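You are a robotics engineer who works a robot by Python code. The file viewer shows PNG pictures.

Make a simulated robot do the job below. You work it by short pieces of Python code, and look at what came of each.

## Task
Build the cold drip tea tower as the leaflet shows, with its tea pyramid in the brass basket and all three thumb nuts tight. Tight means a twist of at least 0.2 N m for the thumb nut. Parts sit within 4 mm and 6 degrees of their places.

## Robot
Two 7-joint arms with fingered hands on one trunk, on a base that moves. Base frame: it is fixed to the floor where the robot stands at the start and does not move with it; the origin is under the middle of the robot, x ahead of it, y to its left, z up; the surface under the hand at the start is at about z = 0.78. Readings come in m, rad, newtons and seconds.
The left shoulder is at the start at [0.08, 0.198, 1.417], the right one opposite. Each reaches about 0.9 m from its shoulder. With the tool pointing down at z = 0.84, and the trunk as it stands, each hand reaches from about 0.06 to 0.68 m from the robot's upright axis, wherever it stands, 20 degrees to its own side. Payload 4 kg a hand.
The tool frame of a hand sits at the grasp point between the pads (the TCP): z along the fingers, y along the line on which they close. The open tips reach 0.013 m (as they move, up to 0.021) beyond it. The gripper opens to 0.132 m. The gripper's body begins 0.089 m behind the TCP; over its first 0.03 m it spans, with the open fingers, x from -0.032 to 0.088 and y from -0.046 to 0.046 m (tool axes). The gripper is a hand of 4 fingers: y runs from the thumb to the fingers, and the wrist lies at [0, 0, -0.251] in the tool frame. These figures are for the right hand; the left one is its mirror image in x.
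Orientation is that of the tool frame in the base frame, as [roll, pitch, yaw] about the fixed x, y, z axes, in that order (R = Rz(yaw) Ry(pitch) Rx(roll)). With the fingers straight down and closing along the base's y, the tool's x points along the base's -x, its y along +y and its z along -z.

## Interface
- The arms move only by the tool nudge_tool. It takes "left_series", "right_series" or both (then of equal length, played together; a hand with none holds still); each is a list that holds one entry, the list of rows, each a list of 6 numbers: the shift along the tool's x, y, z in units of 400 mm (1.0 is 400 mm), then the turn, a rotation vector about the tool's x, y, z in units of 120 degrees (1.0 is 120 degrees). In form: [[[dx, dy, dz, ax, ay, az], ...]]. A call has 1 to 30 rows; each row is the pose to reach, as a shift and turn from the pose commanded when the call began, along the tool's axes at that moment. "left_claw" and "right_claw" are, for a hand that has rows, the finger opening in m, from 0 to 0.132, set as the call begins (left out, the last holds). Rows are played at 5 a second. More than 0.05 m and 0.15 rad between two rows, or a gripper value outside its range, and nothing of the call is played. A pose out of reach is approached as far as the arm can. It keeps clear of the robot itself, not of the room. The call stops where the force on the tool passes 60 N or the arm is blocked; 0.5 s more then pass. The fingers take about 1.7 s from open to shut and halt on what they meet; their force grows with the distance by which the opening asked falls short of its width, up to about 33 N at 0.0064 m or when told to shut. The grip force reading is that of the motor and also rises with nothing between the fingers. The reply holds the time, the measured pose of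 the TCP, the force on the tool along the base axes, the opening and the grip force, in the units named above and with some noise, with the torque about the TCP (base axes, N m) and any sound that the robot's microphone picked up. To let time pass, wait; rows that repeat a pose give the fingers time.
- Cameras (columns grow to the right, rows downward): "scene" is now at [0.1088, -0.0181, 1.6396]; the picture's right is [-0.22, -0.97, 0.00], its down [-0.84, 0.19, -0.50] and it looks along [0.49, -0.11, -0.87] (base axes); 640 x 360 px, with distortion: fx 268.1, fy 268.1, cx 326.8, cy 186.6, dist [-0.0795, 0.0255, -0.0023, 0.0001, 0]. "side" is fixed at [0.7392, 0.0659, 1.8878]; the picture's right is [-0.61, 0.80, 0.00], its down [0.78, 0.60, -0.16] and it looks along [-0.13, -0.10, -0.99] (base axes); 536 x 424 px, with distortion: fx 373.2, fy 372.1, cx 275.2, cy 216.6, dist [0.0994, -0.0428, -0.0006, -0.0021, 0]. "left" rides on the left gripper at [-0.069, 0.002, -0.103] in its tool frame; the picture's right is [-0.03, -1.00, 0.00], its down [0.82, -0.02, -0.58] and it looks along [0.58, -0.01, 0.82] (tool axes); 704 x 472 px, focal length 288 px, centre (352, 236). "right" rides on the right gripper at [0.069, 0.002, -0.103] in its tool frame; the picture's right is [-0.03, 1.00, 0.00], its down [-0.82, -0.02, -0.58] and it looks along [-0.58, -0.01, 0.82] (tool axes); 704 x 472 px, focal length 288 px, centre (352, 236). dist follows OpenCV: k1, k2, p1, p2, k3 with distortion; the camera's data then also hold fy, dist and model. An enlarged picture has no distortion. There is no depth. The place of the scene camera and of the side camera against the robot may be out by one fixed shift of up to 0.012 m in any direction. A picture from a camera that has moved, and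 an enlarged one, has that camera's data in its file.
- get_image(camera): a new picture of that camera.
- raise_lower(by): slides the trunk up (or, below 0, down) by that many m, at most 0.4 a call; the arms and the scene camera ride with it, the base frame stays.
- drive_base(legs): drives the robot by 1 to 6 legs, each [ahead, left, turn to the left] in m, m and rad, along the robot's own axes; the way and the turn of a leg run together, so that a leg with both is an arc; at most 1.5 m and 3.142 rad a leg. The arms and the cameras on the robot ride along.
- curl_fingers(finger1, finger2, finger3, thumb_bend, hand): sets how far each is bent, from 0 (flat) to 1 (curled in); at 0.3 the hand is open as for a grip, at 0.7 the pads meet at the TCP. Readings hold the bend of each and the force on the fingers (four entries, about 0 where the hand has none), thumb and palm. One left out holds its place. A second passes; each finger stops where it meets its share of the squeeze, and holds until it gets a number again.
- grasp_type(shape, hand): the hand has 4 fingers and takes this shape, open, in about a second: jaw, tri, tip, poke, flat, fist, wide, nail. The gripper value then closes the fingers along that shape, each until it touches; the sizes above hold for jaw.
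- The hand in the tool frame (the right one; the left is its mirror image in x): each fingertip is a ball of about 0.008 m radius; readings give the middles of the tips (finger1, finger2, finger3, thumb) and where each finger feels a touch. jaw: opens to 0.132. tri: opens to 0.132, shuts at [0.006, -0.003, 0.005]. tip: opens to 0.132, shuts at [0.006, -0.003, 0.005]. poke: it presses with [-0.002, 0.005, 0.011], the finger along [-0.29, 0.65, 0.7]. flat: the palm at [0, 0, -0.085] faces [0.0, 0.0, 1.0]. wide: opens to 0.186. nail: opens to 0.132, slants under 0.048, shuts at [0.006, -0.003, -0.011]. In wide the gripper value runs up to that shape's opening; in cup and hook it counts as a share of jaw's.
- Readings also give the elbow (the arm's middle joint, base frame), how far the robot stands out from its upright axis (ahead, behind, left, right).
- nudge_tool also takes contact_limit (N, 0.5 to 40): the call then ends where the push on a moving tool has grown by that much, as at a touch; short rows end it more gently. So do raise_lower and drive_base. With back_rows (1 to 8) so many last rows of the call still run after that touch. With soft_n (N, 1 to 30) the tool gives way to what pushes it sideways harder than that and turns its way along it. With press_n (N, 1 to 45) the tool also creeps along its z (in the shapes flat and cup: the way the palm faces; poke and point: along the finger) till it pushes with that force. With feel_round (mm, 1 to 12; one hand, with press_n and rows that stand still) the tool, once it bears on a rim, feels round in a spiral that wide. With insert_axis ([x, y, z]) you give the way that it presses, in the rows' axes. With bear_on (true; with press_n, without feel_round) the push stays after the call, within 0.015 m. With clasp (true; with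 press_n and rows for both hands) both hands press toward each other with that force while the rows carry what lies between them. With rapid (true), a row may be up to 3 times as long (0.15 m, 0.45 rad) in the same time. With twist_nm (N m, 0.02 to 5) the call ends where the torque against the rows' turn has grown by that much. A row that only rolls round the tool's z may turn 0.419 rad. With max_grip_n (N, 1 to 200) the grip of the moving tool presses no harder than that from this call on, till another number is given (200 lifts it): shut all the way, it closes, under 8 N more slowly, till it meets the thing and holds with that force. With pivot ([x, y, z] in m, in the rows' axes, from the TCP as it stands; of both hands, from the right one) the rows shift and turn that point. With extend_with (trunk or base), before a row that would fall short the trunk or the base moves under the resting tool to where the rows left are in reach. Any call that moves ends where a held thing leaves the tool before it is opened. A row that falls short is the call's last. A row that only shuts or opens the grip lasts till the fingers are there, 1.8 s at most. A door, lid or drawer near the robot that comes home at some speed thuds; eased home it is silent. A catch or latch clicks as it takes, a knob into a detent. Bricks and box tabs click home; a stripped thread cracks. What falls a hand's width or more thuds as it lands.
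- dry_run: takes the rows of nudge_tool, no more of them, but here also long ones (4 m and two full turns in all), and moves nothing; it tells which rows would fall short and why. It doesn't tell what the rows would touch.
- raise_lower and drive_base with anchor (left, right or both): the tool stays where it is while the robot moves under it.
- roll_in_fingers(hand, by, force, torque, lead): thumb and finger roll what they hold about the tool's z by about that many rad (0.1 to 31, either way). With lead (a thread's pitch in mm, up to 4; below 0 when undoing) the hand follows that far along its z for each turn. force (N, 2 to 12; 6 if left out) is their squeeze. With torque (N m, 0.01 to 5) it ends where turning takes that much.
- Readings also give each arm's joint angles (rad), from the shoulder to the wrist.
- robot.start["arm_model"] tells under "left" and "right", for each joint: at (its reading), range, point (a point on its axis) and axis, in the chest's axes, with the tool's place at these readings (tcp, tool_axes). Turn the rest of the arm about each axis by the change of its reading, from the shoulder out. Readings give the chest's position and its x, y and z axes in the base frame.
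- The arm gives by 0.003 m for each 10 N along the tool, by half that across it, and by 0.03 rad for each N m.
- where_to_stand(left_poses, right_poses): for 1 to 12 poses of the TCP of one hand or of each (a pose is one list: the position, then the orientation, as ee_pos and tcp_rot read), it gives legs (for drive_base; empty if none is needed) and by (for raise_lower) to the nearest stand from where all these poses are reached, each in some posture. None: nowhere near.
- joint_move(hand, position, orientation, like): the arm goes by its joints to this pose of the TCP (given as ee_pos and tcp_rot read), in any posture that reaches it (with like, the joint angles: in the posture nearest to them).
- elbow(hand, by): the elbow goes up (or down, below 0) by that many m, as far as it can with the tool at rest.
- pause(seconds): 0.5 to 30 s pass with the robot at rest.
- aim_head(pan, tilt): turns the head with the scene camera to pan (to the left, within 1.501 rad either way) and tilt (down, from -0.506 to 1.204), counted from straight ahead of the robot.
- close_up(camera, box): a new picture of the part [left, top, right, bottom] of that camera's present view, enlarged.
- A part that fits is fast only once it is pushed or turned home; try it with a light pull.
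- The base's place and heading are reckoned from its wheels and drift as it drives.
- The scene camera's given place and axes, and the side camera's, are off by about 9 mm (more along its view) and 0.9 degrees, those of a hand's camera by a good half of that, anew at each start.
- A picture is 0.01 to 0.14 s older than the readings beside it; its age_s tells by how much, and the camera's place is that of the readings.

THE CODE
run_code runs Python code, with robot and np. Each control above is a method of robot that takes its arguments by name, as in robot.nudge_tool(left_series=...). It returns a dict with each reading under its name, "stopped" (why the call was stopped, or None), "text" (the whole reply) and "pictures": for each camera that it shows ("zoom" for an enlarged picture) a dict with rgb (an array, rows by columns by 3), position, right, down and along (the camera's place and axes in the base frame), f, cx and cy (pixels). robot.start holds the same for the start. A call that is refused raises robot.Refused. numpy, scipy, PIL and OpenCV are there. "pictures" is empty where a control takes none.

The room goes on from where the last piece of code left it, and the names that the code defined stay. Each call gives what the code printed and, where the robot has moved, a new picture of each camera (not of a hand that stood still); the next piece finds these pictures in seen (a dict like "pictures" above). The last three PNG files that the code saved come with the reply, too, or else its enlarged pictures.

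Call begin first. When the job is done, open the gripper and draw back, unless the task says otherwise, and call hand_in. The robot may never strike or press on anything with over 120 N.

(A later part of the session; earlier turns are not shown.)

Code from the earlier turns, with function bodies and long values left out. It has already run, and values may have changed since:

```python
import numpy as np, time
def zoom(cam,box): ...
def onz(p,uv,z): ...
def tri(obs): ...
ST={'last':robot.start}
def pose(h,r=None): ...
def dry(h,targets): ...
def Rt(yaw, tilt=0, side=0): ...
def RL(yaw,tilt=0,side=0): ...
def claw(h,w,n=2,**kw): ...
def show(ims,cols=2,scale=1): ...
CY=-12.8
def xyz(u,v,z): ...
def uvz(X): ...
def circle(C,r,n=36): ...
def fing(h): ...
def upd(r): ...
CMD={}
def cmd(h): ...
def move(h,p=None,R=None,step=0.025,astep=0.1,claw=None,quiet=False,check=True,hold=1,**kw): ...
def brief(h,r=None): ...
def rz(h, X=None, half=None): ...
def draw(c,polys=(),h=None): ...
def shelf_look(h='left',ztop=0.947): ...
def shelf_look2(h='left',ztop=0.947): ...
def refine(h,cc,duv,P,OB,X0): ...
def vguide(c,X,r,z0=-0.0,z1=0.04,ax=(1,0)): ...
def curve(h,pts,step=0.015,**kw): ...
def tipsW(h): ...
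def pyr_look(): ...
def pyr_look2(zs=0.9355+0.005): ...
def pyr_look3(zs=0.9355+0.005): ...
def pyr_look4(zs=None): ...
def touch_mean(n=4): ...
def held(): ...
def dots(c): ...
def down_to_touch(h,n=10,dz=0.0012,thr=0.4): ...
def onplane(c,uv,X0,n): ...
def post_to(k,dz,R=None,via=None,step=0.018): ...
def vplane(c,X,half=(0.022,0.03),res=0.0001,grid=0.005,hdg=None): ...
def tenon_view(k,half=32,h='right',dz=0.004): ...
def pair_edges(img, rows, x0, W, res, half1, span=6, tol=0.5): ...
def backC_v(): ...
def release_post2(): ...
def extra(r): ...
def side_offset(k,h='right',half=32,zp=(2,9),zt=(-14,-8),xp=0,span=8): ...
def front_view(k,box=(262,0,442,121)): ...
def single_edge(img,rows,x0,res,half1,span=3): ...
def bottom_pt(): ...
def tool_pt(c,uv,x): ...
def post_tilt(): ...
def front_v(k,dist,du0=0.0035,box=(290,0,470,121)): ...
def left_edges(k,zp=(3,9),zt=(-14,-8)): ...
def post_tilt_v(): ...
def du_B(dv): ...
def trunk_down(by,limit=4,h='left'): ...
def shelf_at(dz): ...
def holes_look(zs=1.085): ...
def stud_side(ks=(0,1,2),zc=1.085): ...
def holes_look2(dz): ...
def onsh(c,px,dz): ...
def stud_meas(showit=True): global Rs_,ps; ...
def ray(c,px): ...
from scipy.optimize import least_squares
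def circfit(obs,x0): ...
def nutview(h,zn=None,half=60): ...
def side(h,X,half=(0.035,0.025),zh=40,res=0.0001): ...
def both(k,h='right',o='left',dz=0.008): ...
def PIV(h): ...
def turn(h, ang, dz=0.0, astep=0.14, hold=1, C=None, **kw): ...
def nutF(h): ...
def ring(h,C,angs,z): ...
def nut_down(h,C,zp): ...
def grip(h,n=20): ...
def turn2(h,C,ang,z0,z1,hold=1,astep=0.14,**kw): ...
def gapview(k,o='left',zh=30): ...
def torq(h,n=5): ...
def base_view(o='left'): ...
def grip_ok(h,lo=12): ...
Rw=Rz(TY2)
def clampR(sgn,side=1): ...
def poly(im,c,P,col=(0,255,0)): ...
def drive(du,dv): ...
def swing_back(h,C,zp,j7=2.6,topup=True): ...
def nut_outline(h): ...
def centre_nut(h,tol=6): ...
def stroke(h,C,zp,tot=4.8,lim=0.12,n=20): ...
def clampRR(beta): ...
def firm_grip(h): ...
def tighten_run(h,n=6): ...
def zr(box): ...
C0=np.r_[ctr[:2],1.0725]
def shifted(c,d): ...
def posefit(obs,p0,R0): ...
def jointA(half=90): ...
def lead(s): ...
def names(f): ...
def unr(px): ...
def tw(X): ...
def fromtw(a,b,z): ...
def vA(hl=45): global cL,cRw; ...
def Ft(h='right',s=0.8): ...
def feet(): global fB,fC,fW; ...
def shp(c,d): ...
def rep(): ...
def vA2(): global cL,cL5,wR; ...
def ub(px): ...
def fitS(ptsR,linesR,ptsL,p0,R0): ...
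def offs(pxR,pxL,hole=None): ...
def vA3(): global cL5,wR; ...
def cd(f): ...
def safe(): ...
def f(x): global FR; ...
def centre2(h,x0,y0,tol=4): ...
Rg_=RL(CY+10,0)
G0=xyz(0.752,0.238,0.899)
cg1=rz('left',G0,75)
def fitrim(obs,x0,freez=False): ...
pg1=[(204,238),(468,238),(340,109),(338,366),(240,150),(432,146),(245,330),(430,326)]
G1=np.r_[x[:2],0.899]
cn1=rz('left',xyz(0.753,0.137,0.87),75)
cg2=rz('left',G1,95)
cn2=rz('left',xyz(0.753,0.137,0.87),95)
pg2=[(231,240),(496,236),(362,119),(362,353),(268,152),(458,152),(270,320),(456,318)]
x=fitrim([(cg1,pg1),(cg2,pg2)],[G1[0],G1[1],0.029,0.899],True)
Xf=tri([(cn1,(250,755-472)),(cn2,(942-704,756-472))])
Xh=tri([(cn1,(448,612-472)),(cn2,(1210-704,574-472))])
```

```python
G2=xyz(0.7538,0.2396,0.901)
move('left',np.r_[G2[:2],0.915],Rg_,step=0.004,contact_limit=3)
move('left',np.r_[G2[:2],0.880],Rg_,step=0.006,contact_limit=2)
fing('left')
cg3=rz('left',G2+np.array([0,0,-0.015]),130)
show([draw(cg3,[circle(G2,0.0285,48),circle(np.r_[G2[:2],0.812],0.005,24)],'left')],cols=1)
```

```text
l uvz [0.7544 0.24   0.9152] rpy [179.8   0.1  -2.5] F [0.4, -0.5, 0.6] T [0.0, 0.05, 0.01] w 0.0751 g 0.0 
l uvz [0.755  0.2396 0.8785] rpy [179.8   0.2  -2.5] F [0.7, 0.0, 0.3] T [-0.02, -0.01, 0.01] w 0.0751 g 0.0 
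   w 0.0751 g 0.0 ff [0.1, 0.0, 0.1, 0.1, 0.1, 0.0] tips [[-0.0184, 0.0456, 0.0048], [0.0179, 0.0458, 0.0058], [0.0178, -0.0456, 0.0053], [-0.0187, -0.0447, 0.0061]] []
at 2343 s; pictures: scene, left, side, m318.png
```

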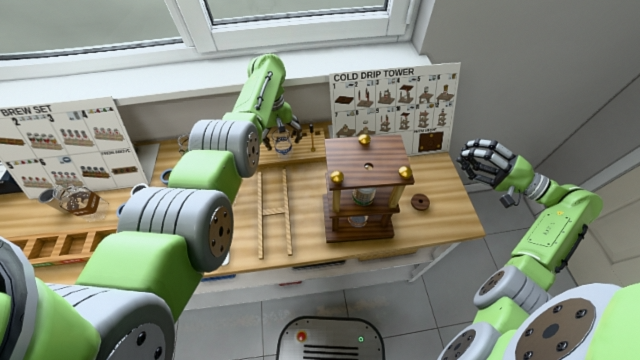

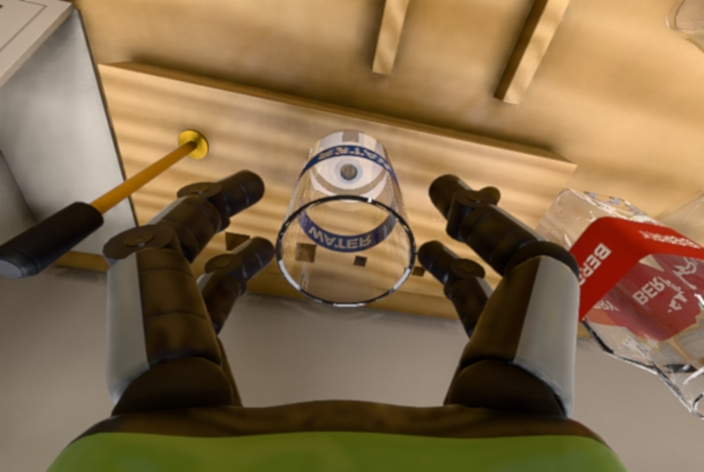

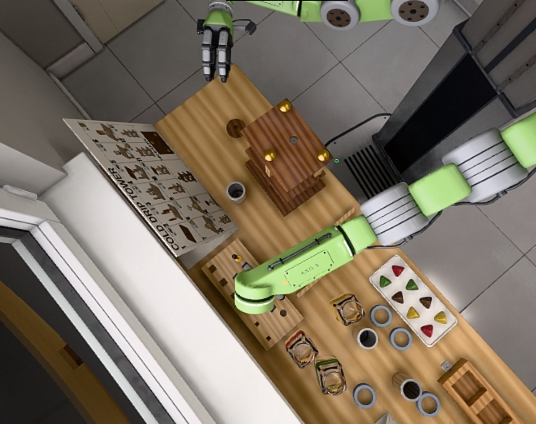

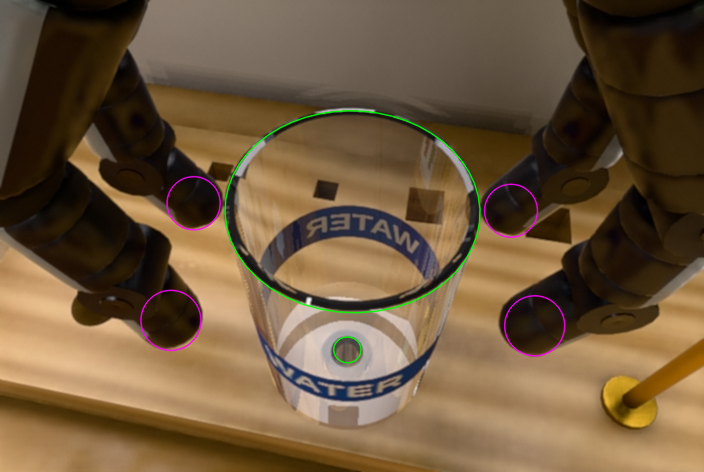

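```python
claw('left',0.056,n=2)
claw('left',0.030,n=6,max_grip_n=8)
brief('left');fing('left')
F0=Ft('left',0.5)
upd(robot.raise_lower(by=0.032,contact_limit=6)); CMD.clear(); print(ST['last']['stopped'])
brief('left');fing('left'); Ft('left',0.5)
p,R=pose('left')
cg4=rz('left',p,130)
show([draw(cg4,[circle(p+np.array([0,0,0.0225]),0.0285,48),circle(p+np.array([0,0,-0.0665]),0.005,24)],'left')],cols=1)
```

```text
l uvz [0.7544 0.24   0.8785] rpy [179.8   0.2  -2.5] F [-0.9, 0.5, 0.0] T [0.06, -0.03, 0.01] w 0.044 g 7.9 
   w 0.044 g 7.9 ff [6.5, 6.3, 6.4, 0.1, 6.2, 0.1] tips [[-0.0183, 0.0301, 0.005], [0.0182, 0.0292, 0.0053], [0.0183, -0.0292, 0.0047], [-0.019, -0.0287, 0.0057]] [('left_touch', [[-0.0155, 0.0251, 0.0052], [0.0161, 0.0243, 0.0051], [0.0146, -0.0243, 0.0053], [-0.0158, -0.0245, 0.0061]])]
  F tower [ 0.1 -0.2  0.4] T [ 0.03  0.02 -0.01] tcp [270.3 219.9 878.5]
None
l uvz [0.7535 0.2402 0.91  ] rpy [179.8   0.2  -2.5] F [0.2, -0.5, -1.0] T [-0.03, 0.02, 0.0] w 0.044 g 8.2 
   w 0.044 g 8.2 ff [6.6, 6.3, 6.4, 0.0, 6.1, 0.0] tips [[-0.0183, 0.0301, 0.005], [0.0182, 0.0292, 0.0053], [0.0183, -0.0292, 0.0047], [-0.019, -0.0287, 0.0057]] [('left_touch', [[-0.015, 0.0249, 0.0051], [0.016, 0.024, 0.0044], [0.015, -0.0238, 0.0054], [-0.0163, -0.0238, 0.0048]])]
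  F tower [-0.2 -0.  -1.3] T [-0.02 -0.01 -0.01] tcp [269.6 220.  910.2]
at 2351 s; pictures: scene, right, left, side, m319.png
```

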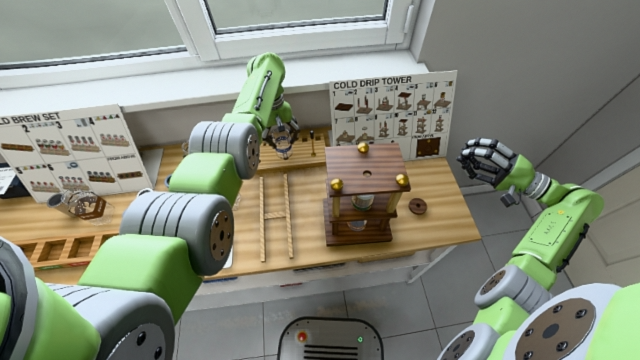

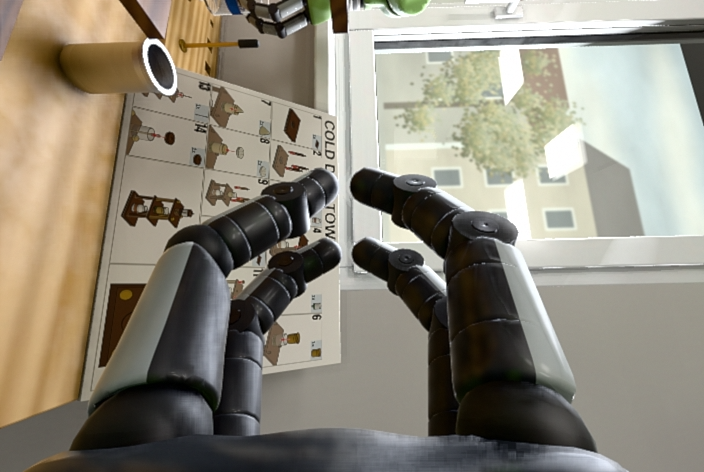

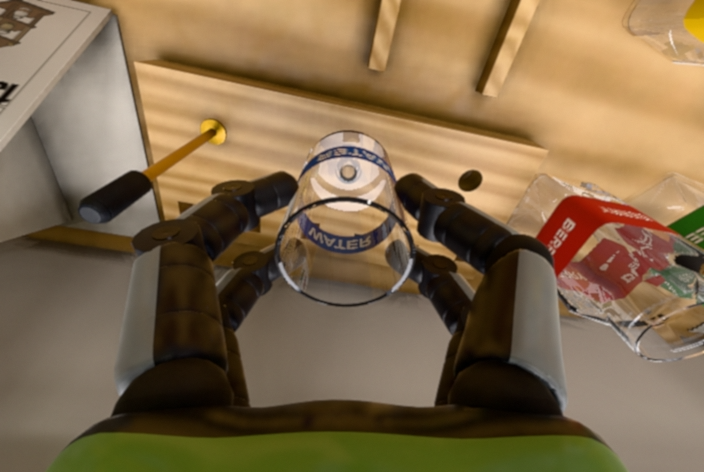

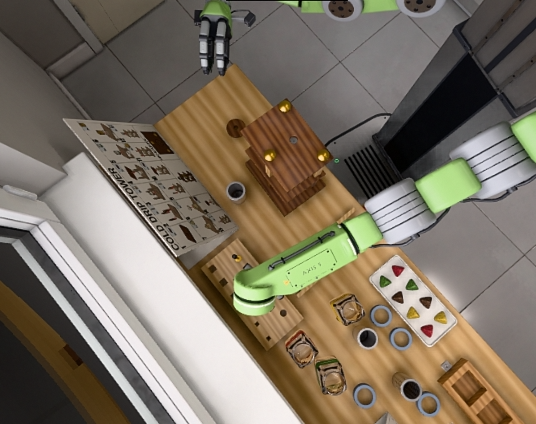

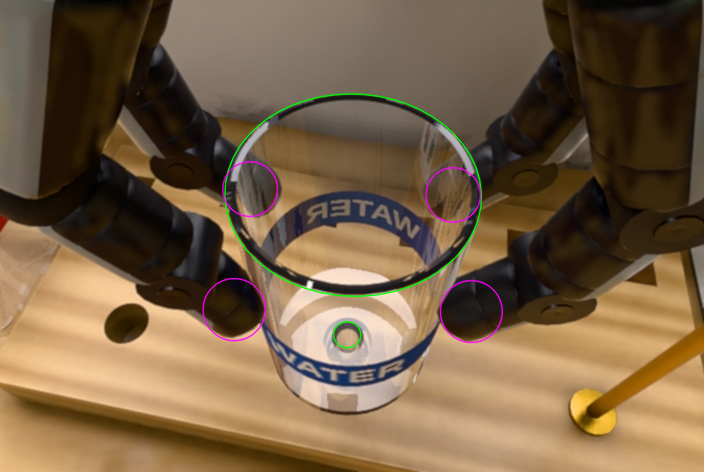

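```python
up=ST['last']['trunk travel left (down, up)'][1]-0.003
upd(robot.raise_lower(by=up)); CMD.clear()
move('left',xyz(0.70,0.25,1.03),Rg_,step=0.012)
drive(-0.13,-0.015)
fing('left')
Hc=np.r_[C0[:2],1.185]
print(dry('left',[(fromtw(110,170,1185),Rg_),(Hc,Rg_),(Hc+np.array([0,0,-0.045]),Rg_)]))
```

```text
l uvz [0.6981 0.2505 1.029 ] rpy [-179.7   -0.2   -3. ] F [1.0, 0.2, -1.2] T [0.0, 0.0, -0.01] w 0.044 g 8.2 
None [-0.0599, 0.1825, -0.396] [-0.0979  0.1634  1.4221]
l uvz [0.5582 0.2346 1.0314] rpy [-179.7   -0.3   -3. ] F [0.1, -0.2, -1.3] T [0.0, 0.01, -0.03] w 0.044 g 8.1 
r uvz [ 0.3637 -0.236   1.1419] rpy [ 89.9  -0.1 124.3] F [0.8, 0.4, 0.2] T [0.02, -0.02, 0.02] w 0.0051 g 0.1 
   w 0.044 g 8.1 ff [6.8, 6.5, 6.7, 0.0, 6.3, 0.0] tips [[-0.0183, 0.0301, 0.005], [0.0184, 0.0294, 0.0036], [0.0183, -0.0292, 0.0047], [-0.019, -0.0287, 0.0057]] [('left_touch', [[-0.0146, 0.0258, 0.0049], [0.0159, 0.0237, 0.0049], [0.0148, -0.0238, 0.0054], [-0.0164, -0.0232, 0.0044]])]
every row is in reach
at 2356 s; pictures: scene, right, left, side
```

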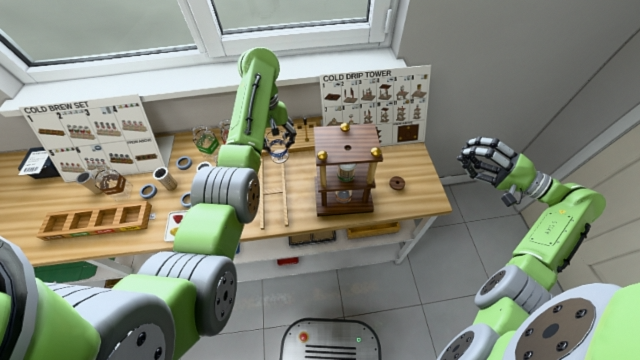

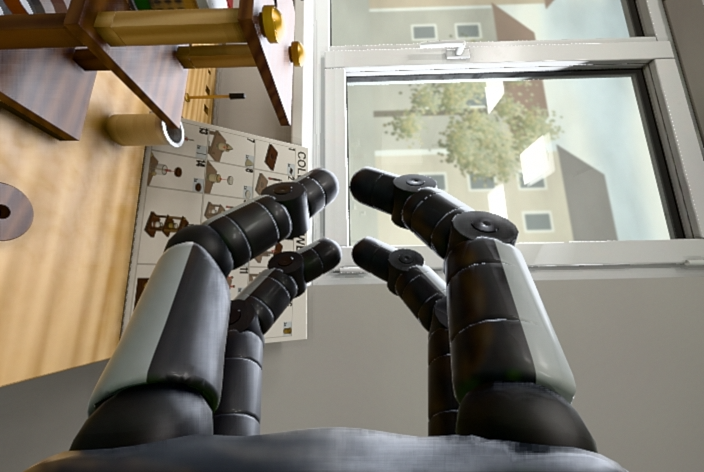

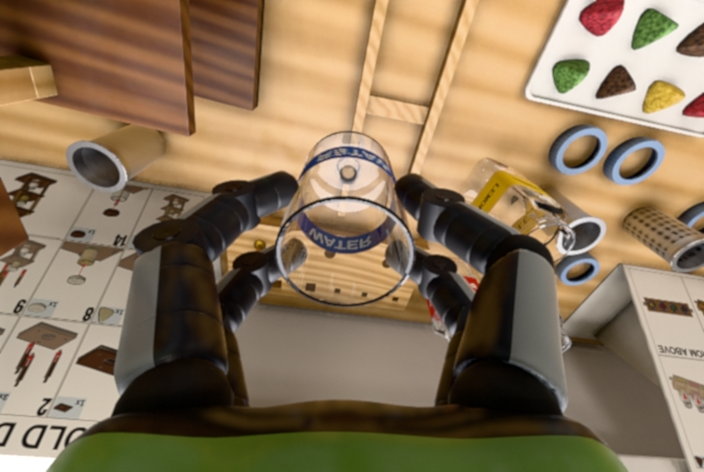

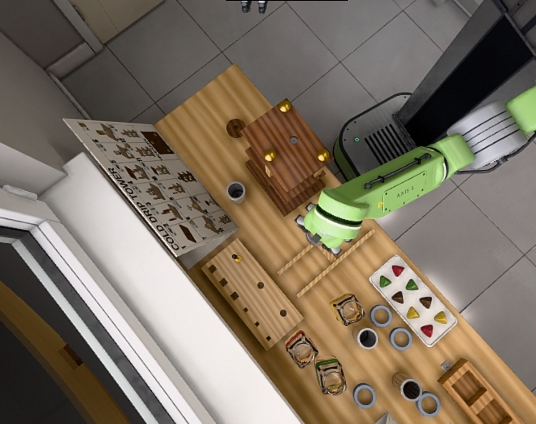

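```python
move('left',xyz(0.585,0.24,1.187),Rg_,step=0.012,contact_limit=4)
Ro=Rt(CY+65,50)
print((Rw.T@Ro).round(2))
Po=fromtw(-50,-150,1115)
print('cam',tw(Po+Ro@np.array([0.069,0,-0.103])))
print(dry('right',[(Po+Rw@np.array([-0.02,-0.07,0.03]),Ro),(Po,Ro)]))
```

```text
l uvz [0.5885 0.2395 1.1861] rpy [179.9   0.2  -2.9] F [-0.4, -0.2, -2.0] T [0.02, 0.0, 0.0] w 0.0428 g 8.4 
[[-0.24 -0.93  0.29]
 [-0.6   0.38  0.71]
 [-0.77  0.   -0.64]]
cam [ -96.5707 -264.1181 1128.3501]
every row is in reach
at 2364 s; pictures: scene, right, left, side
```

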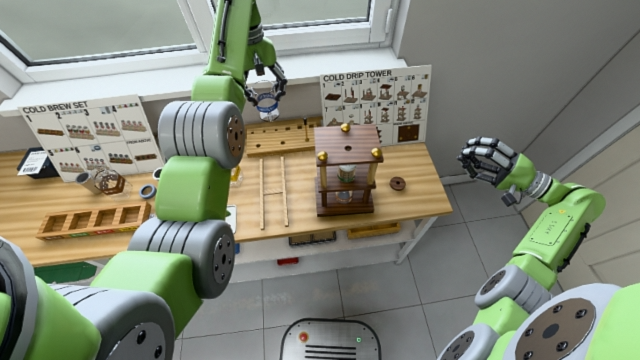

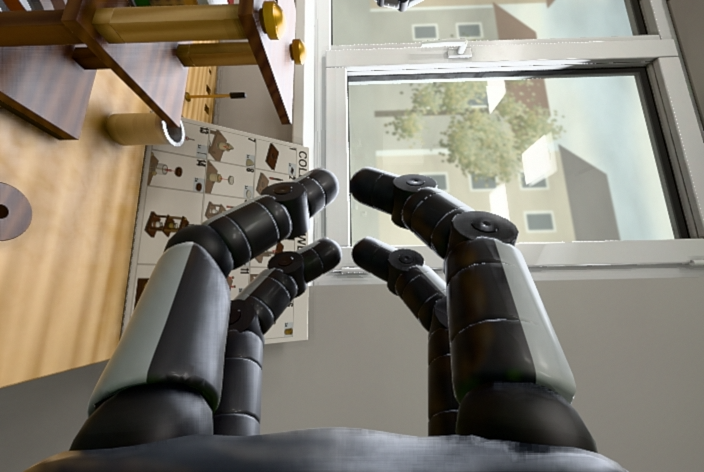

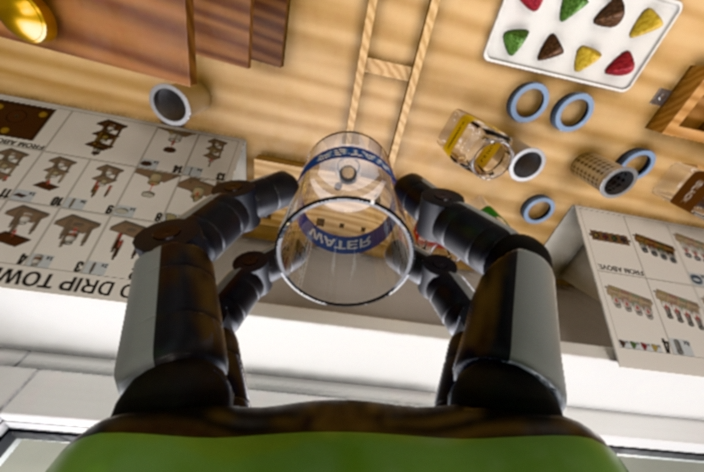

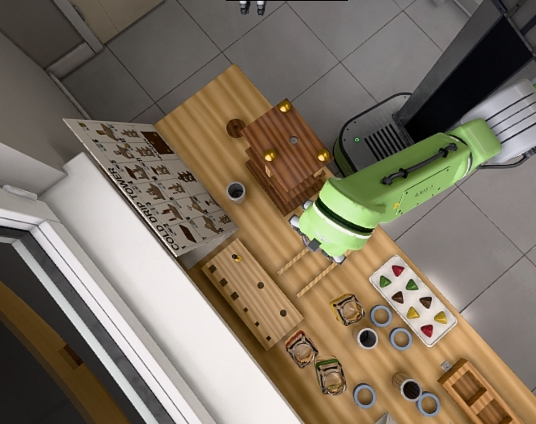

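```python
Ro=Rt(CY+83,43); Po=fromtw(0,-150,1118)
print('cam',tw(Po+Ro@np.array([0.069,0,-0.103])))
curve('right',[(Po+Rw@np.array([-0.04,-0.09,0.03]),Ro),(Po,Ro)],contact_limit=3)
claw('right',0.12,n=4)
move('left',fromtw(30,55,1187),Rg_,step=0.01,contact_limit=3)
Hh=np.r_[C0[:2],1.0725]
hL=rz('left',Hh,45); hR=rz('right',Hh+np.array([0,0,0.015]),50)
hS=zoom('scene',[318,118,378,172])
show([draw(hL,[circle(Hh,0.01,36)]),draw(hR,[circle(Hh,0.01,36)]),hS['rgb']],cols=2)
```

```text
cam [  -8.8405 -270.3851 1146.2715]
r uvz [ 0.4648 -0.1155  1.1175] rpy [-179.7   42.7 -109.8] F [0.0, -0.6, 0.3] T [-0.01, -0.03, -0.01] w 0.0051 g 0.1 
l uvz [0.5076 0.089  1.1862] rpy [179.9   0.2  -2.9] F [0.9, -0.2, -0.9] T [0.01, -0.02, 0.0] w 0.0425 g 8.2
at 2387 s; pictures: scene, right, left, side, m320.png
```

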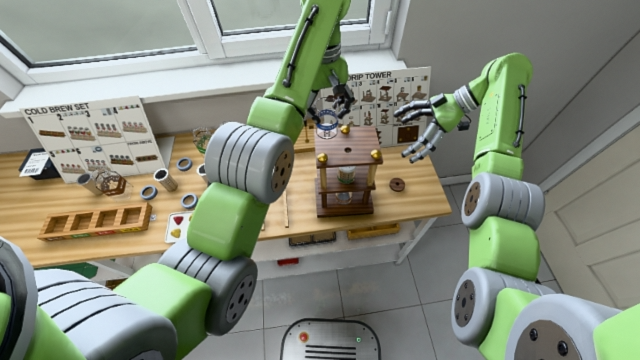

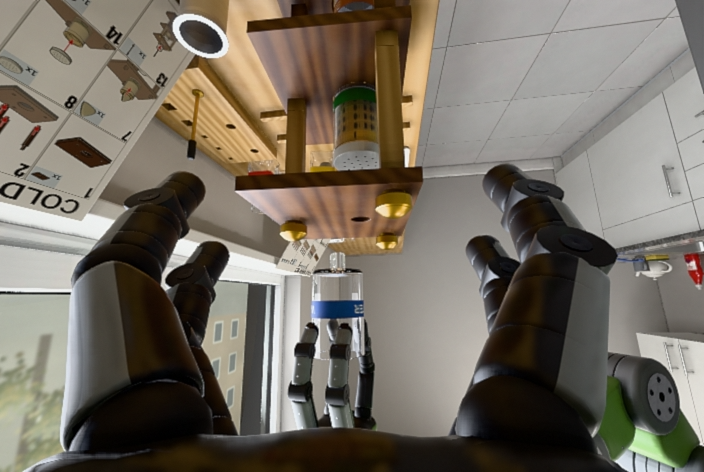

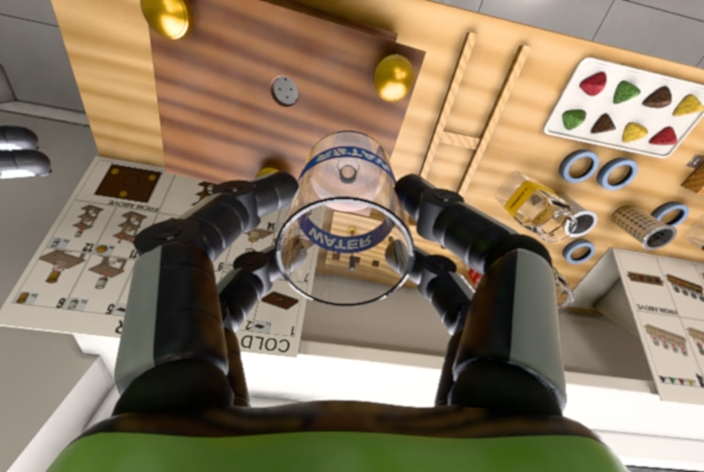

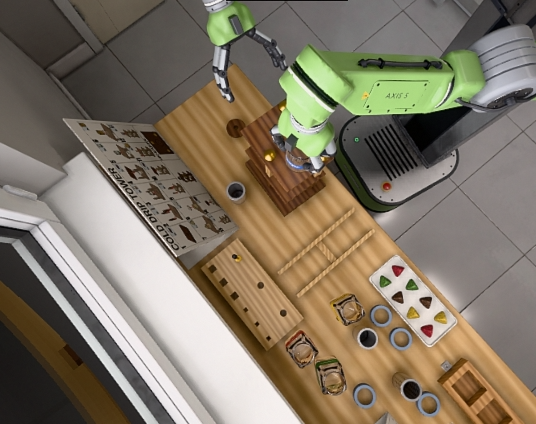

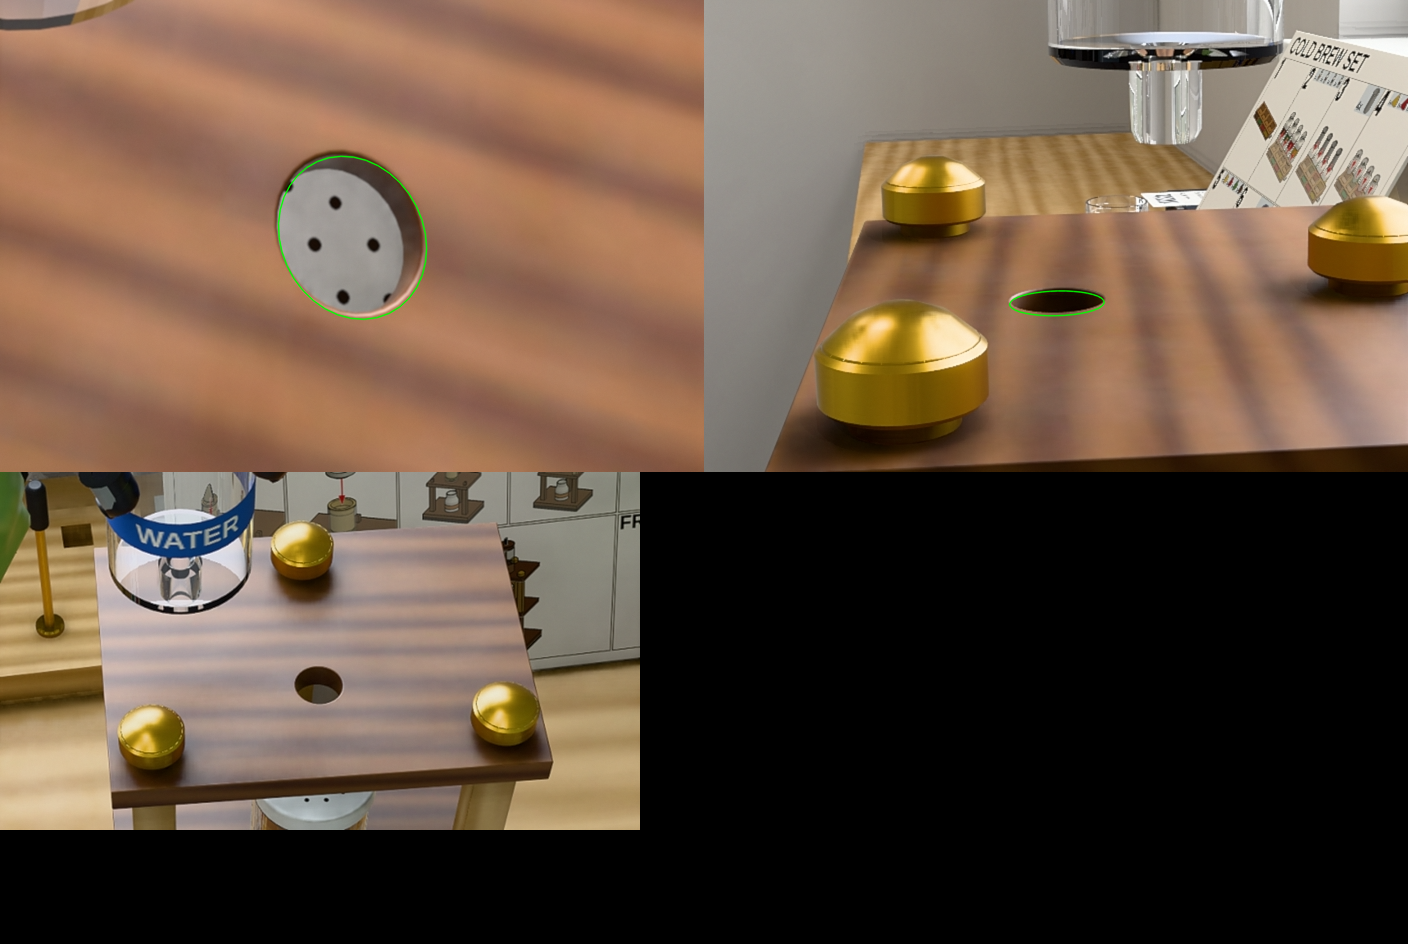

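```python
Hh=np.r_[C0[:2],1.0725]+Rw@np.array([0.0003,0.0003,0])
move('left',np.r_[Hh[:2],1.185],Rg_,step=0.008,contact_limit=3)
move('left',np.r_[Hh[:2],1.172],Rg_,step=0.004,contact_limit=2,hold=2)
def gl():
    global hR,hS,hL
    hR=rz('right',Hh+np.array([0,0,0.012]),26)
    hS=zoom('scene',[330,122,366,162])
    hL=rz('left',Hh+np.array([0,0,0.03]),50)
    show([hR['rgb'],hS['rgb'],hL['rgb']],cols=2)
gl()
```

```text
l uvz [0.4739 0.0356 1.1839] rpy [179.9   0.2  -2.9] F [-0.1, -0.6, -1.7] T [0.01, 0.03, 0.01] w 0.0425 g 8.3 
l uvz [0.4749 0.0341 1.1707] rpy [179.9   0.2  -2.9] F [0.1, -0.1, -0.6] T [0.0, 0.0, -0.04] w 0.0425 g 7.7
at 2391 s; pictures: scene, left, side, m321.png
```

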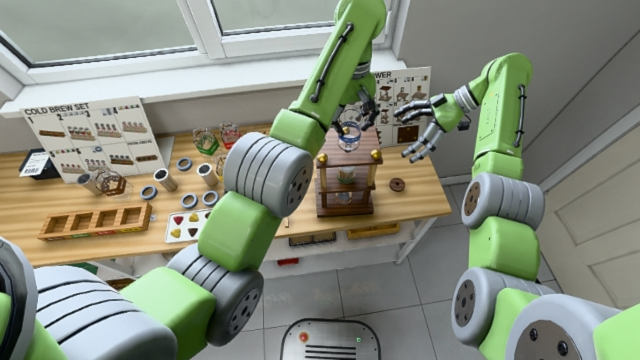

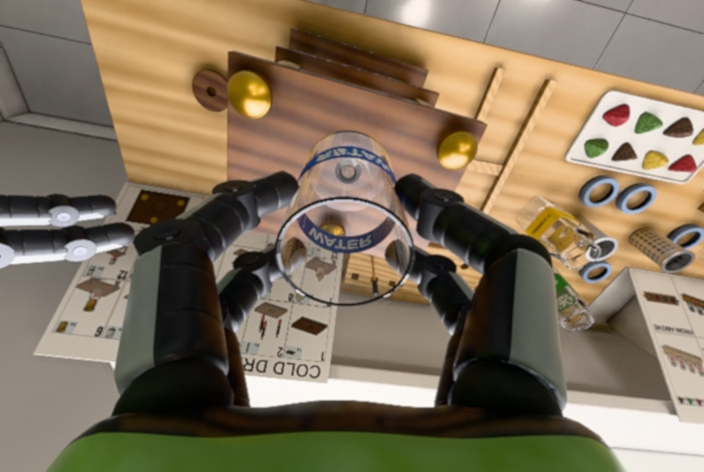

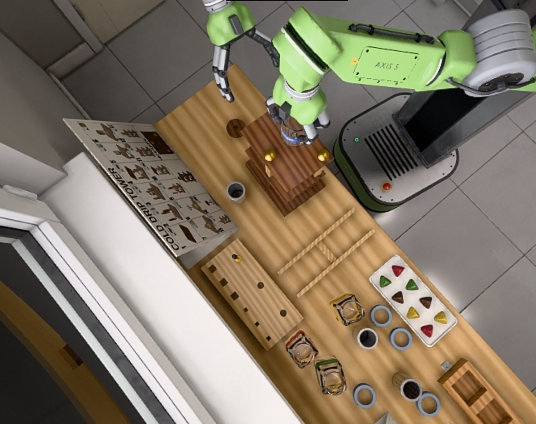

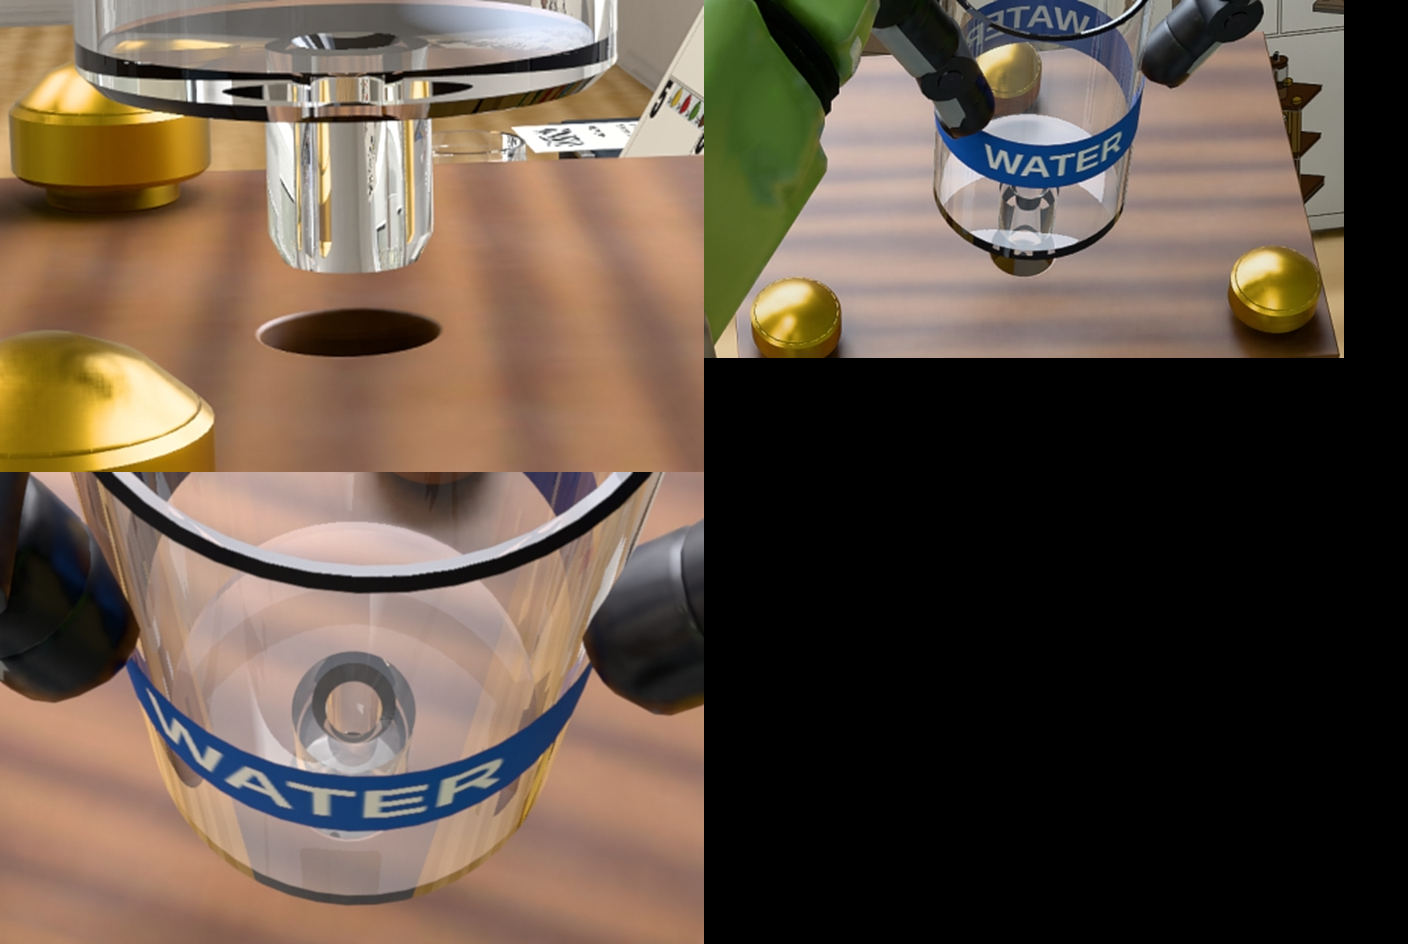

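```python
trunk_down(0.012,2.0,'left')
Ft('left',0.5); gl()
```

```text
trunk: went down 11.1 mm None [-0.0563, 0.182, 1.4226]
l uvz [0.4737 0.0353 1.1596] rpy [-180.     0.2   -2.5] F [-0.5, 0.3, -0.6] T [0.03, -0.05, 0.01] w 0.0425 g 8.3 
  F tower [ 0.3 -0.2 -1.1] T [ 0.02  0.01 -0.02] tcp [   1.1    0.5 1158.8]
at 2393 s; pictures: scene, right, left, side, m322.png
```

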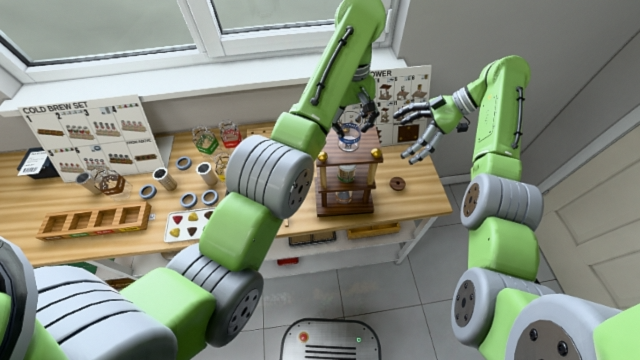

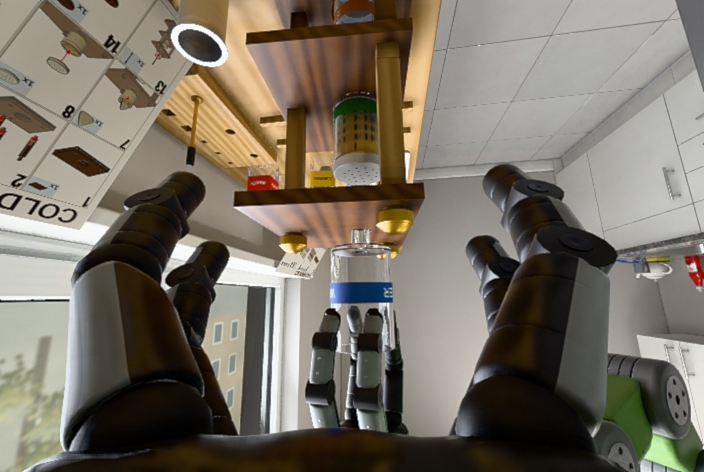

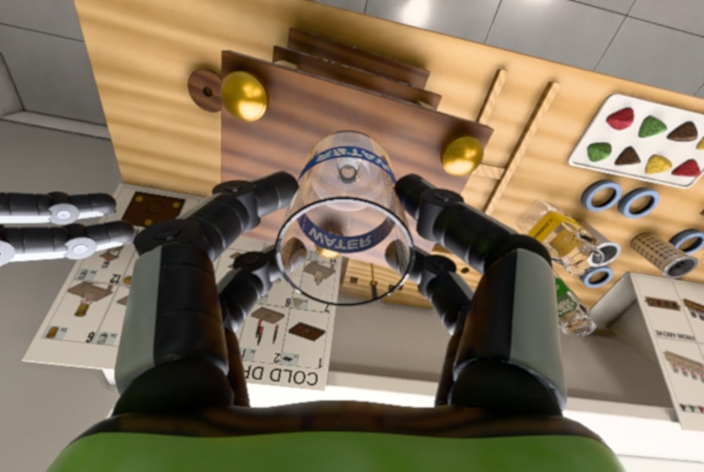

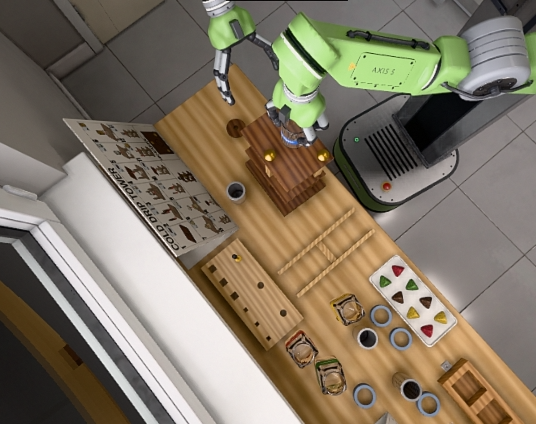

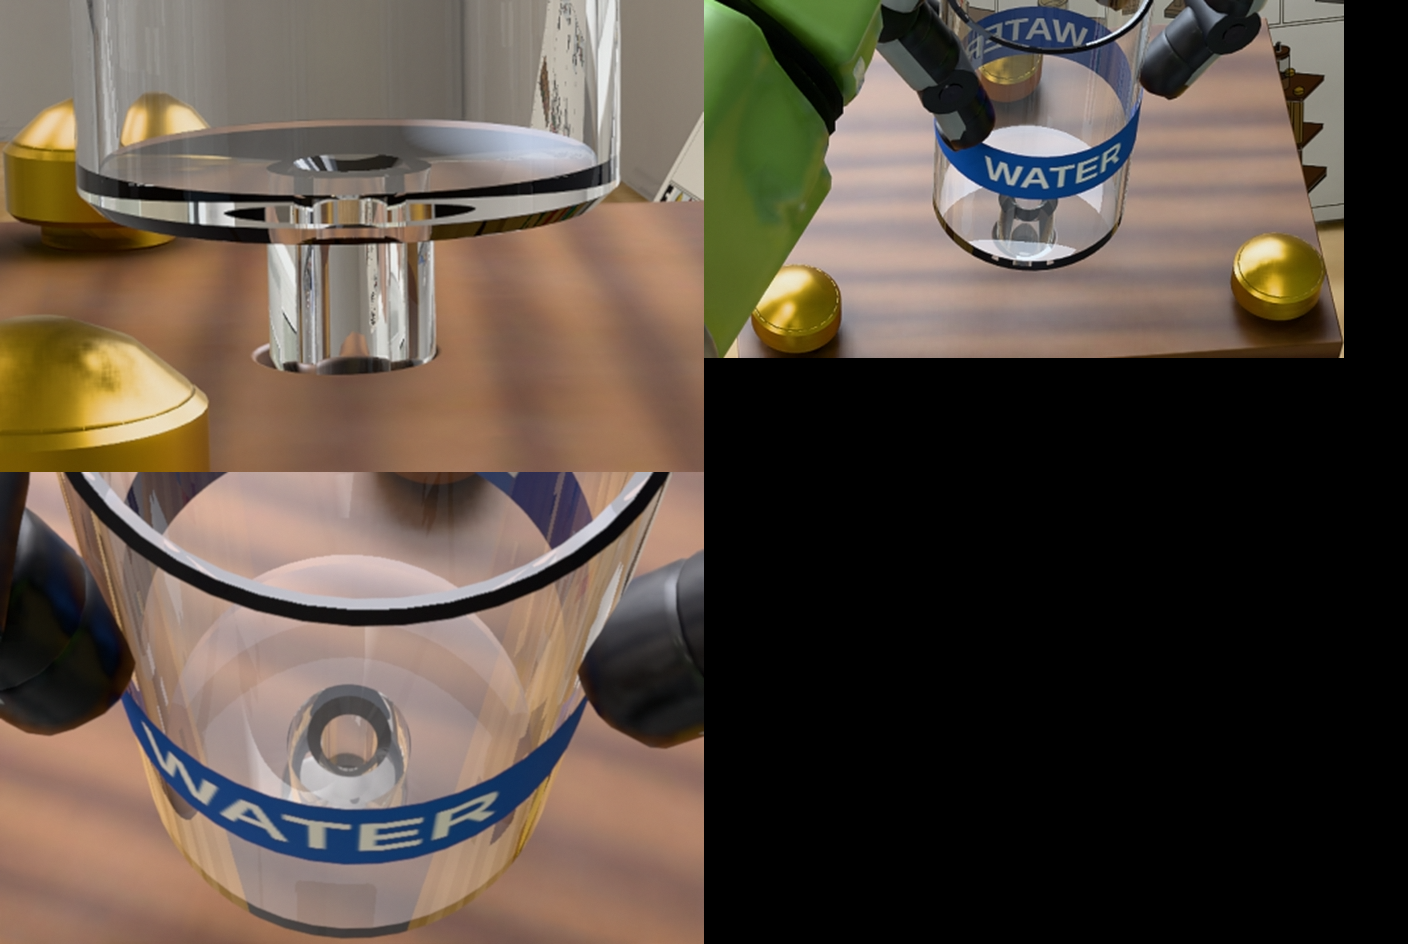

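```python
trunk_down(0.012,2.0,'left'); F=Ft('left',0.5)
for i in range(5):
    if F[2]>0.0: break
    trunk_down(0.002,2.0,'left'); F=Ft('left',0.5)
gl()
```

```text
trunk: went down 11.7 mm None [-0.0554, 0.1805, 1.4114]
l uvz [0.4732 0.0343 1.1471] rpy [-180.     0.2   -2.5] F [0.1, 0.2, -0.8] T [-0.01, 0.01, -0.01] w 0.0425 g 7.7 
  F tower [ 0.3  0.2 -1.5] T [0.01 0.01 0.03] tcp [   0.2   -0.  1147. ]
trunk: went down 2.4 mm None [-0.0544, 0.1801, 1.4098]
l uvz [0.4741 0.0349 1.1446] rpy [-180.     0.2   -2.5] F [-0.6, -0.4, -0.5] T [0.01, 0.0, 0.01] w 0.0428 g 8.2 
  F tower [ 0.   0.2 -0.9] T [-0.02 -0.02 -0.02] tcp [   1.2    0.7 1144.7]
trunk: went down 2.5 mm None [-0.055, 0.1809, 1.4071]
l uvz [0.4735 0.0352 1.1422] rpy [-180.     0.2   -2.5] F [0.2, -0.6, -1.7] T [0.03, 0.04, 0.02] w 0.0428 g 8.0 
  F tower [-0.1  0.  -1.3] T [-0.01 -0.02  0.03] tcp [   0.1    0.4 1142.1]
  >> stopped: the force on the tool changed by as much as was asked; the commanded pose is now the measured one
trunk: went down 0.4 mm the force on the tool changed by as much as was asked; the commanded pose is now the measured one [-0.0551, 0.1805, 1.4068]
l uvz [0.4735 0.035  1.1417] rpy [-180.     0.2   -2.5] F [-1.0, 0.3, -0.1] T [-0.01, 0.0, 0.01] w 0.0429 g 8.1 STOP the force on the tool changed by as much as was asked; the commanded pose i
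  F tower [-0.2 -0.1 -0.2] T [0.   0.   0.01] tcp [  -0.6    1.2 1142.6]
  >> stopped: the force on the tool changed by as much as was asked; the commanded pose is now the measured one
trunk: went down 0.5 mm the force on the tool changed by as much as was asked; the commanded pose is now the measured one [-0.0552, 0.1804, 1.4067]
l uvz [0.4739 0.0332 1.1421] rpy [-180.     0.3   -2.5] F [0.3, 0.7, 0.1] T [-0.02, 0.03, -0.01] w 0.043 g 8.0 STOP the force on the tool changed by as much as was asked; the commanded pose i
  F tower [-0.1 -0.4  0.3] T [-0.04  0.02  0.  ] tcp [  -0.2   -0.5 1141.7]
at 2401 s; pictures: scene, right, left, side, m323.png
```

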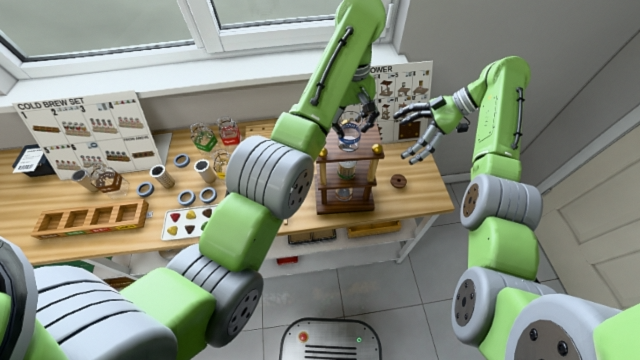

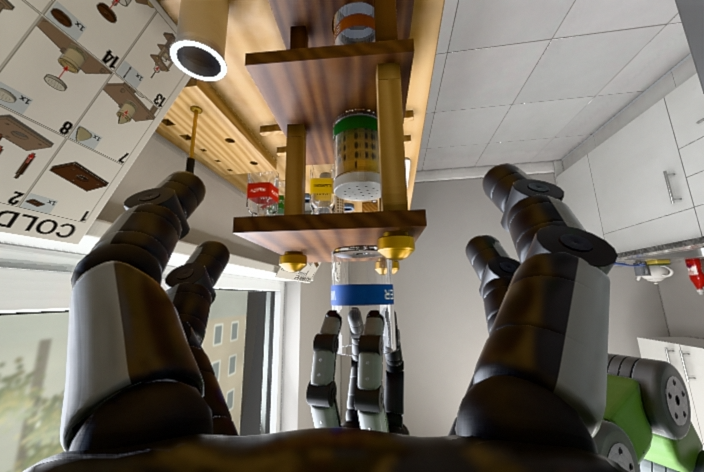

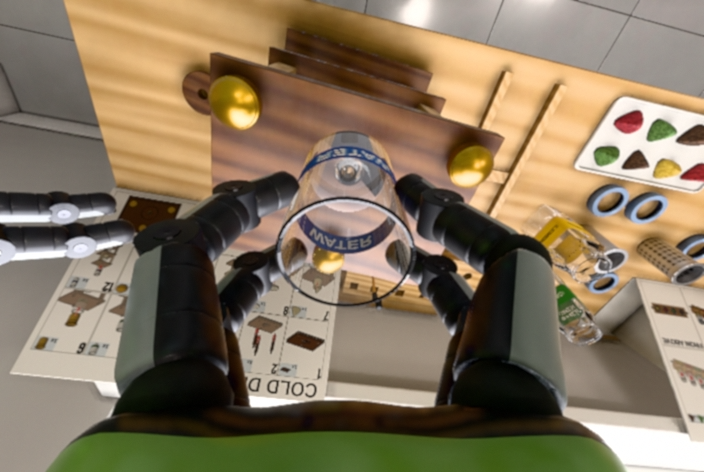

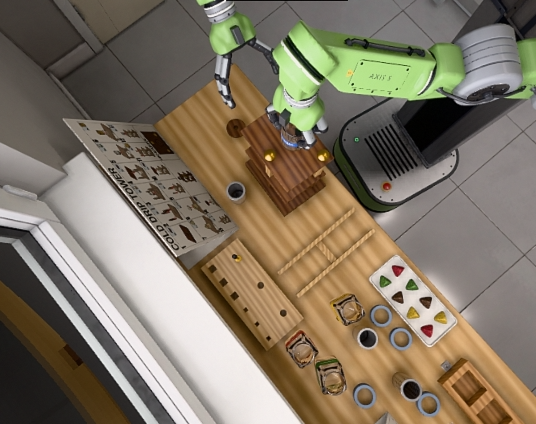

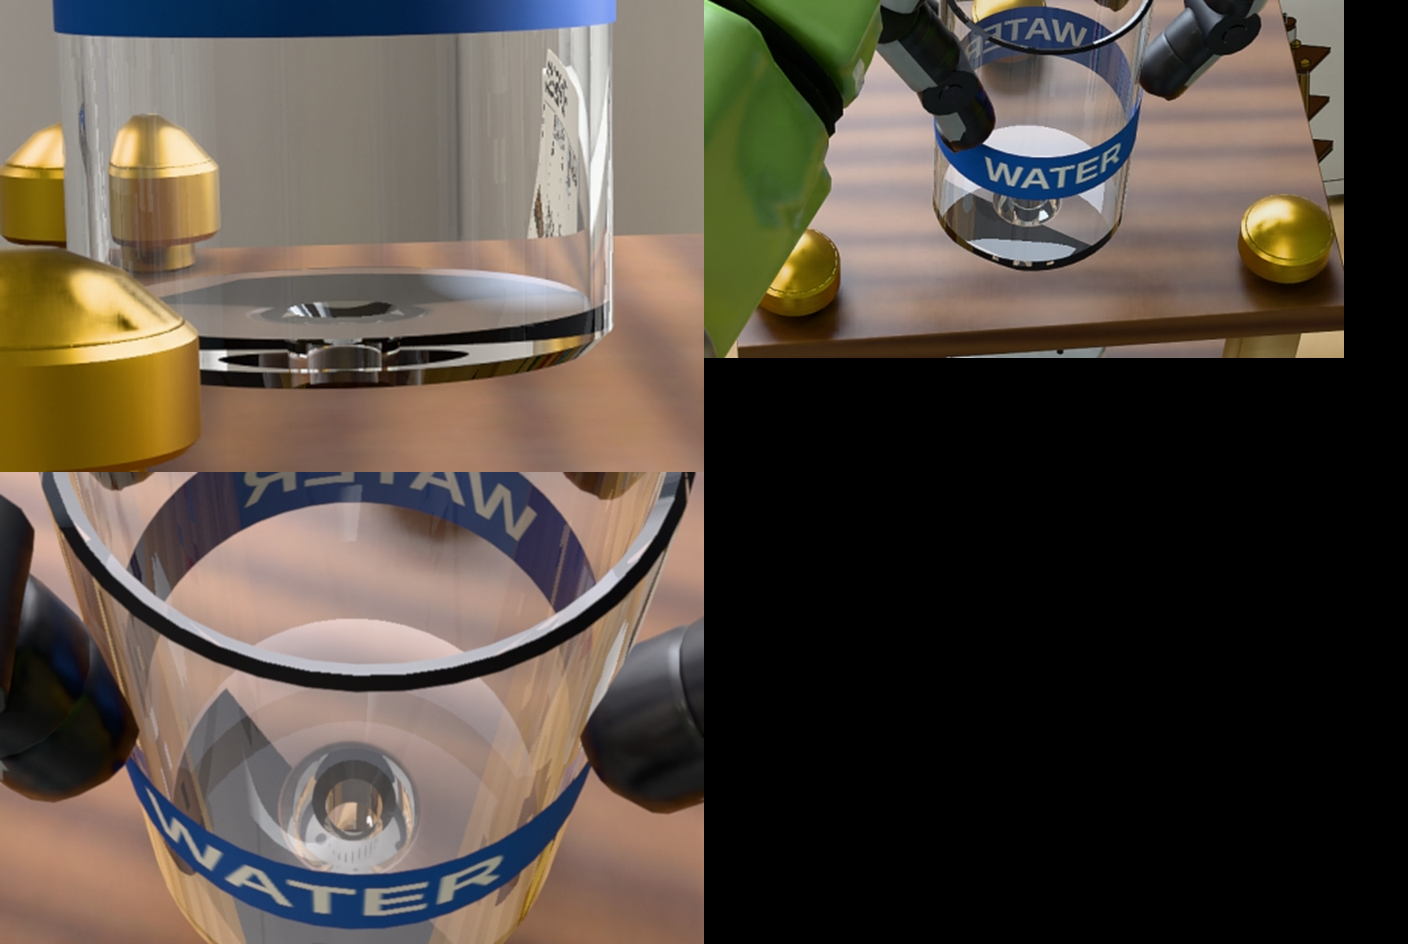

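```python
claw('left',0.075,n=4)
fing('left')
up=ST['last']['trunk travel left (down, up)'][1]-0.003
upd(robot.raise_lower(by=up,contact_limit=3)); CMD.clear()
p,R=cmd('left')
move('left',np.r_[Hh[:2],1.19],Rg_,step=0.006,contact_limit=2)
hL=rz('left',Hh+np.array([0,0,0.05]),90)
hR=rz('right',Hh+np.array([0,0,0.045]),60)
GR=np.r_[Hh[:2],1.0725+0.092]
show([draw(hL,[circle(GR,0.0285,48)]),draw(hR,[circle(GR,0.0285,48)])],cols=2)
move('left',xyz(0.585,0.24,1.19),Rg_,step=0.012,contact_limit=3)
```

```text
w 0.0743 g 0.0 ff [0.0, 0.0, 0.1, 0.1, 0.1, 0.0] tips [[-0.0179, 0.0458, 0.0052], [0.0187, 0.0452, 0.0045], [0.0175, -0.0451, 0.0052], [-0.0189, -0.0454, 0.0048]] []
l uvz [0.4722 0.0344 1.1902] rpy [-180.     0.2   -2.5] F [0.6, -0.6, 0.8] T [-0.01, -0.01, 0.01] w 0.0743 g 0.0 
l uvz [0.5831 0.2391 1.191 ] rpy [179.9  -0.1  -3. ] F [0.8, 0.9, 0.0] T [0.02, 0.02, 0.01] w 0.0743 g 0.3
at 2418 s; pictures: scene, right, left, side, m324.png
```

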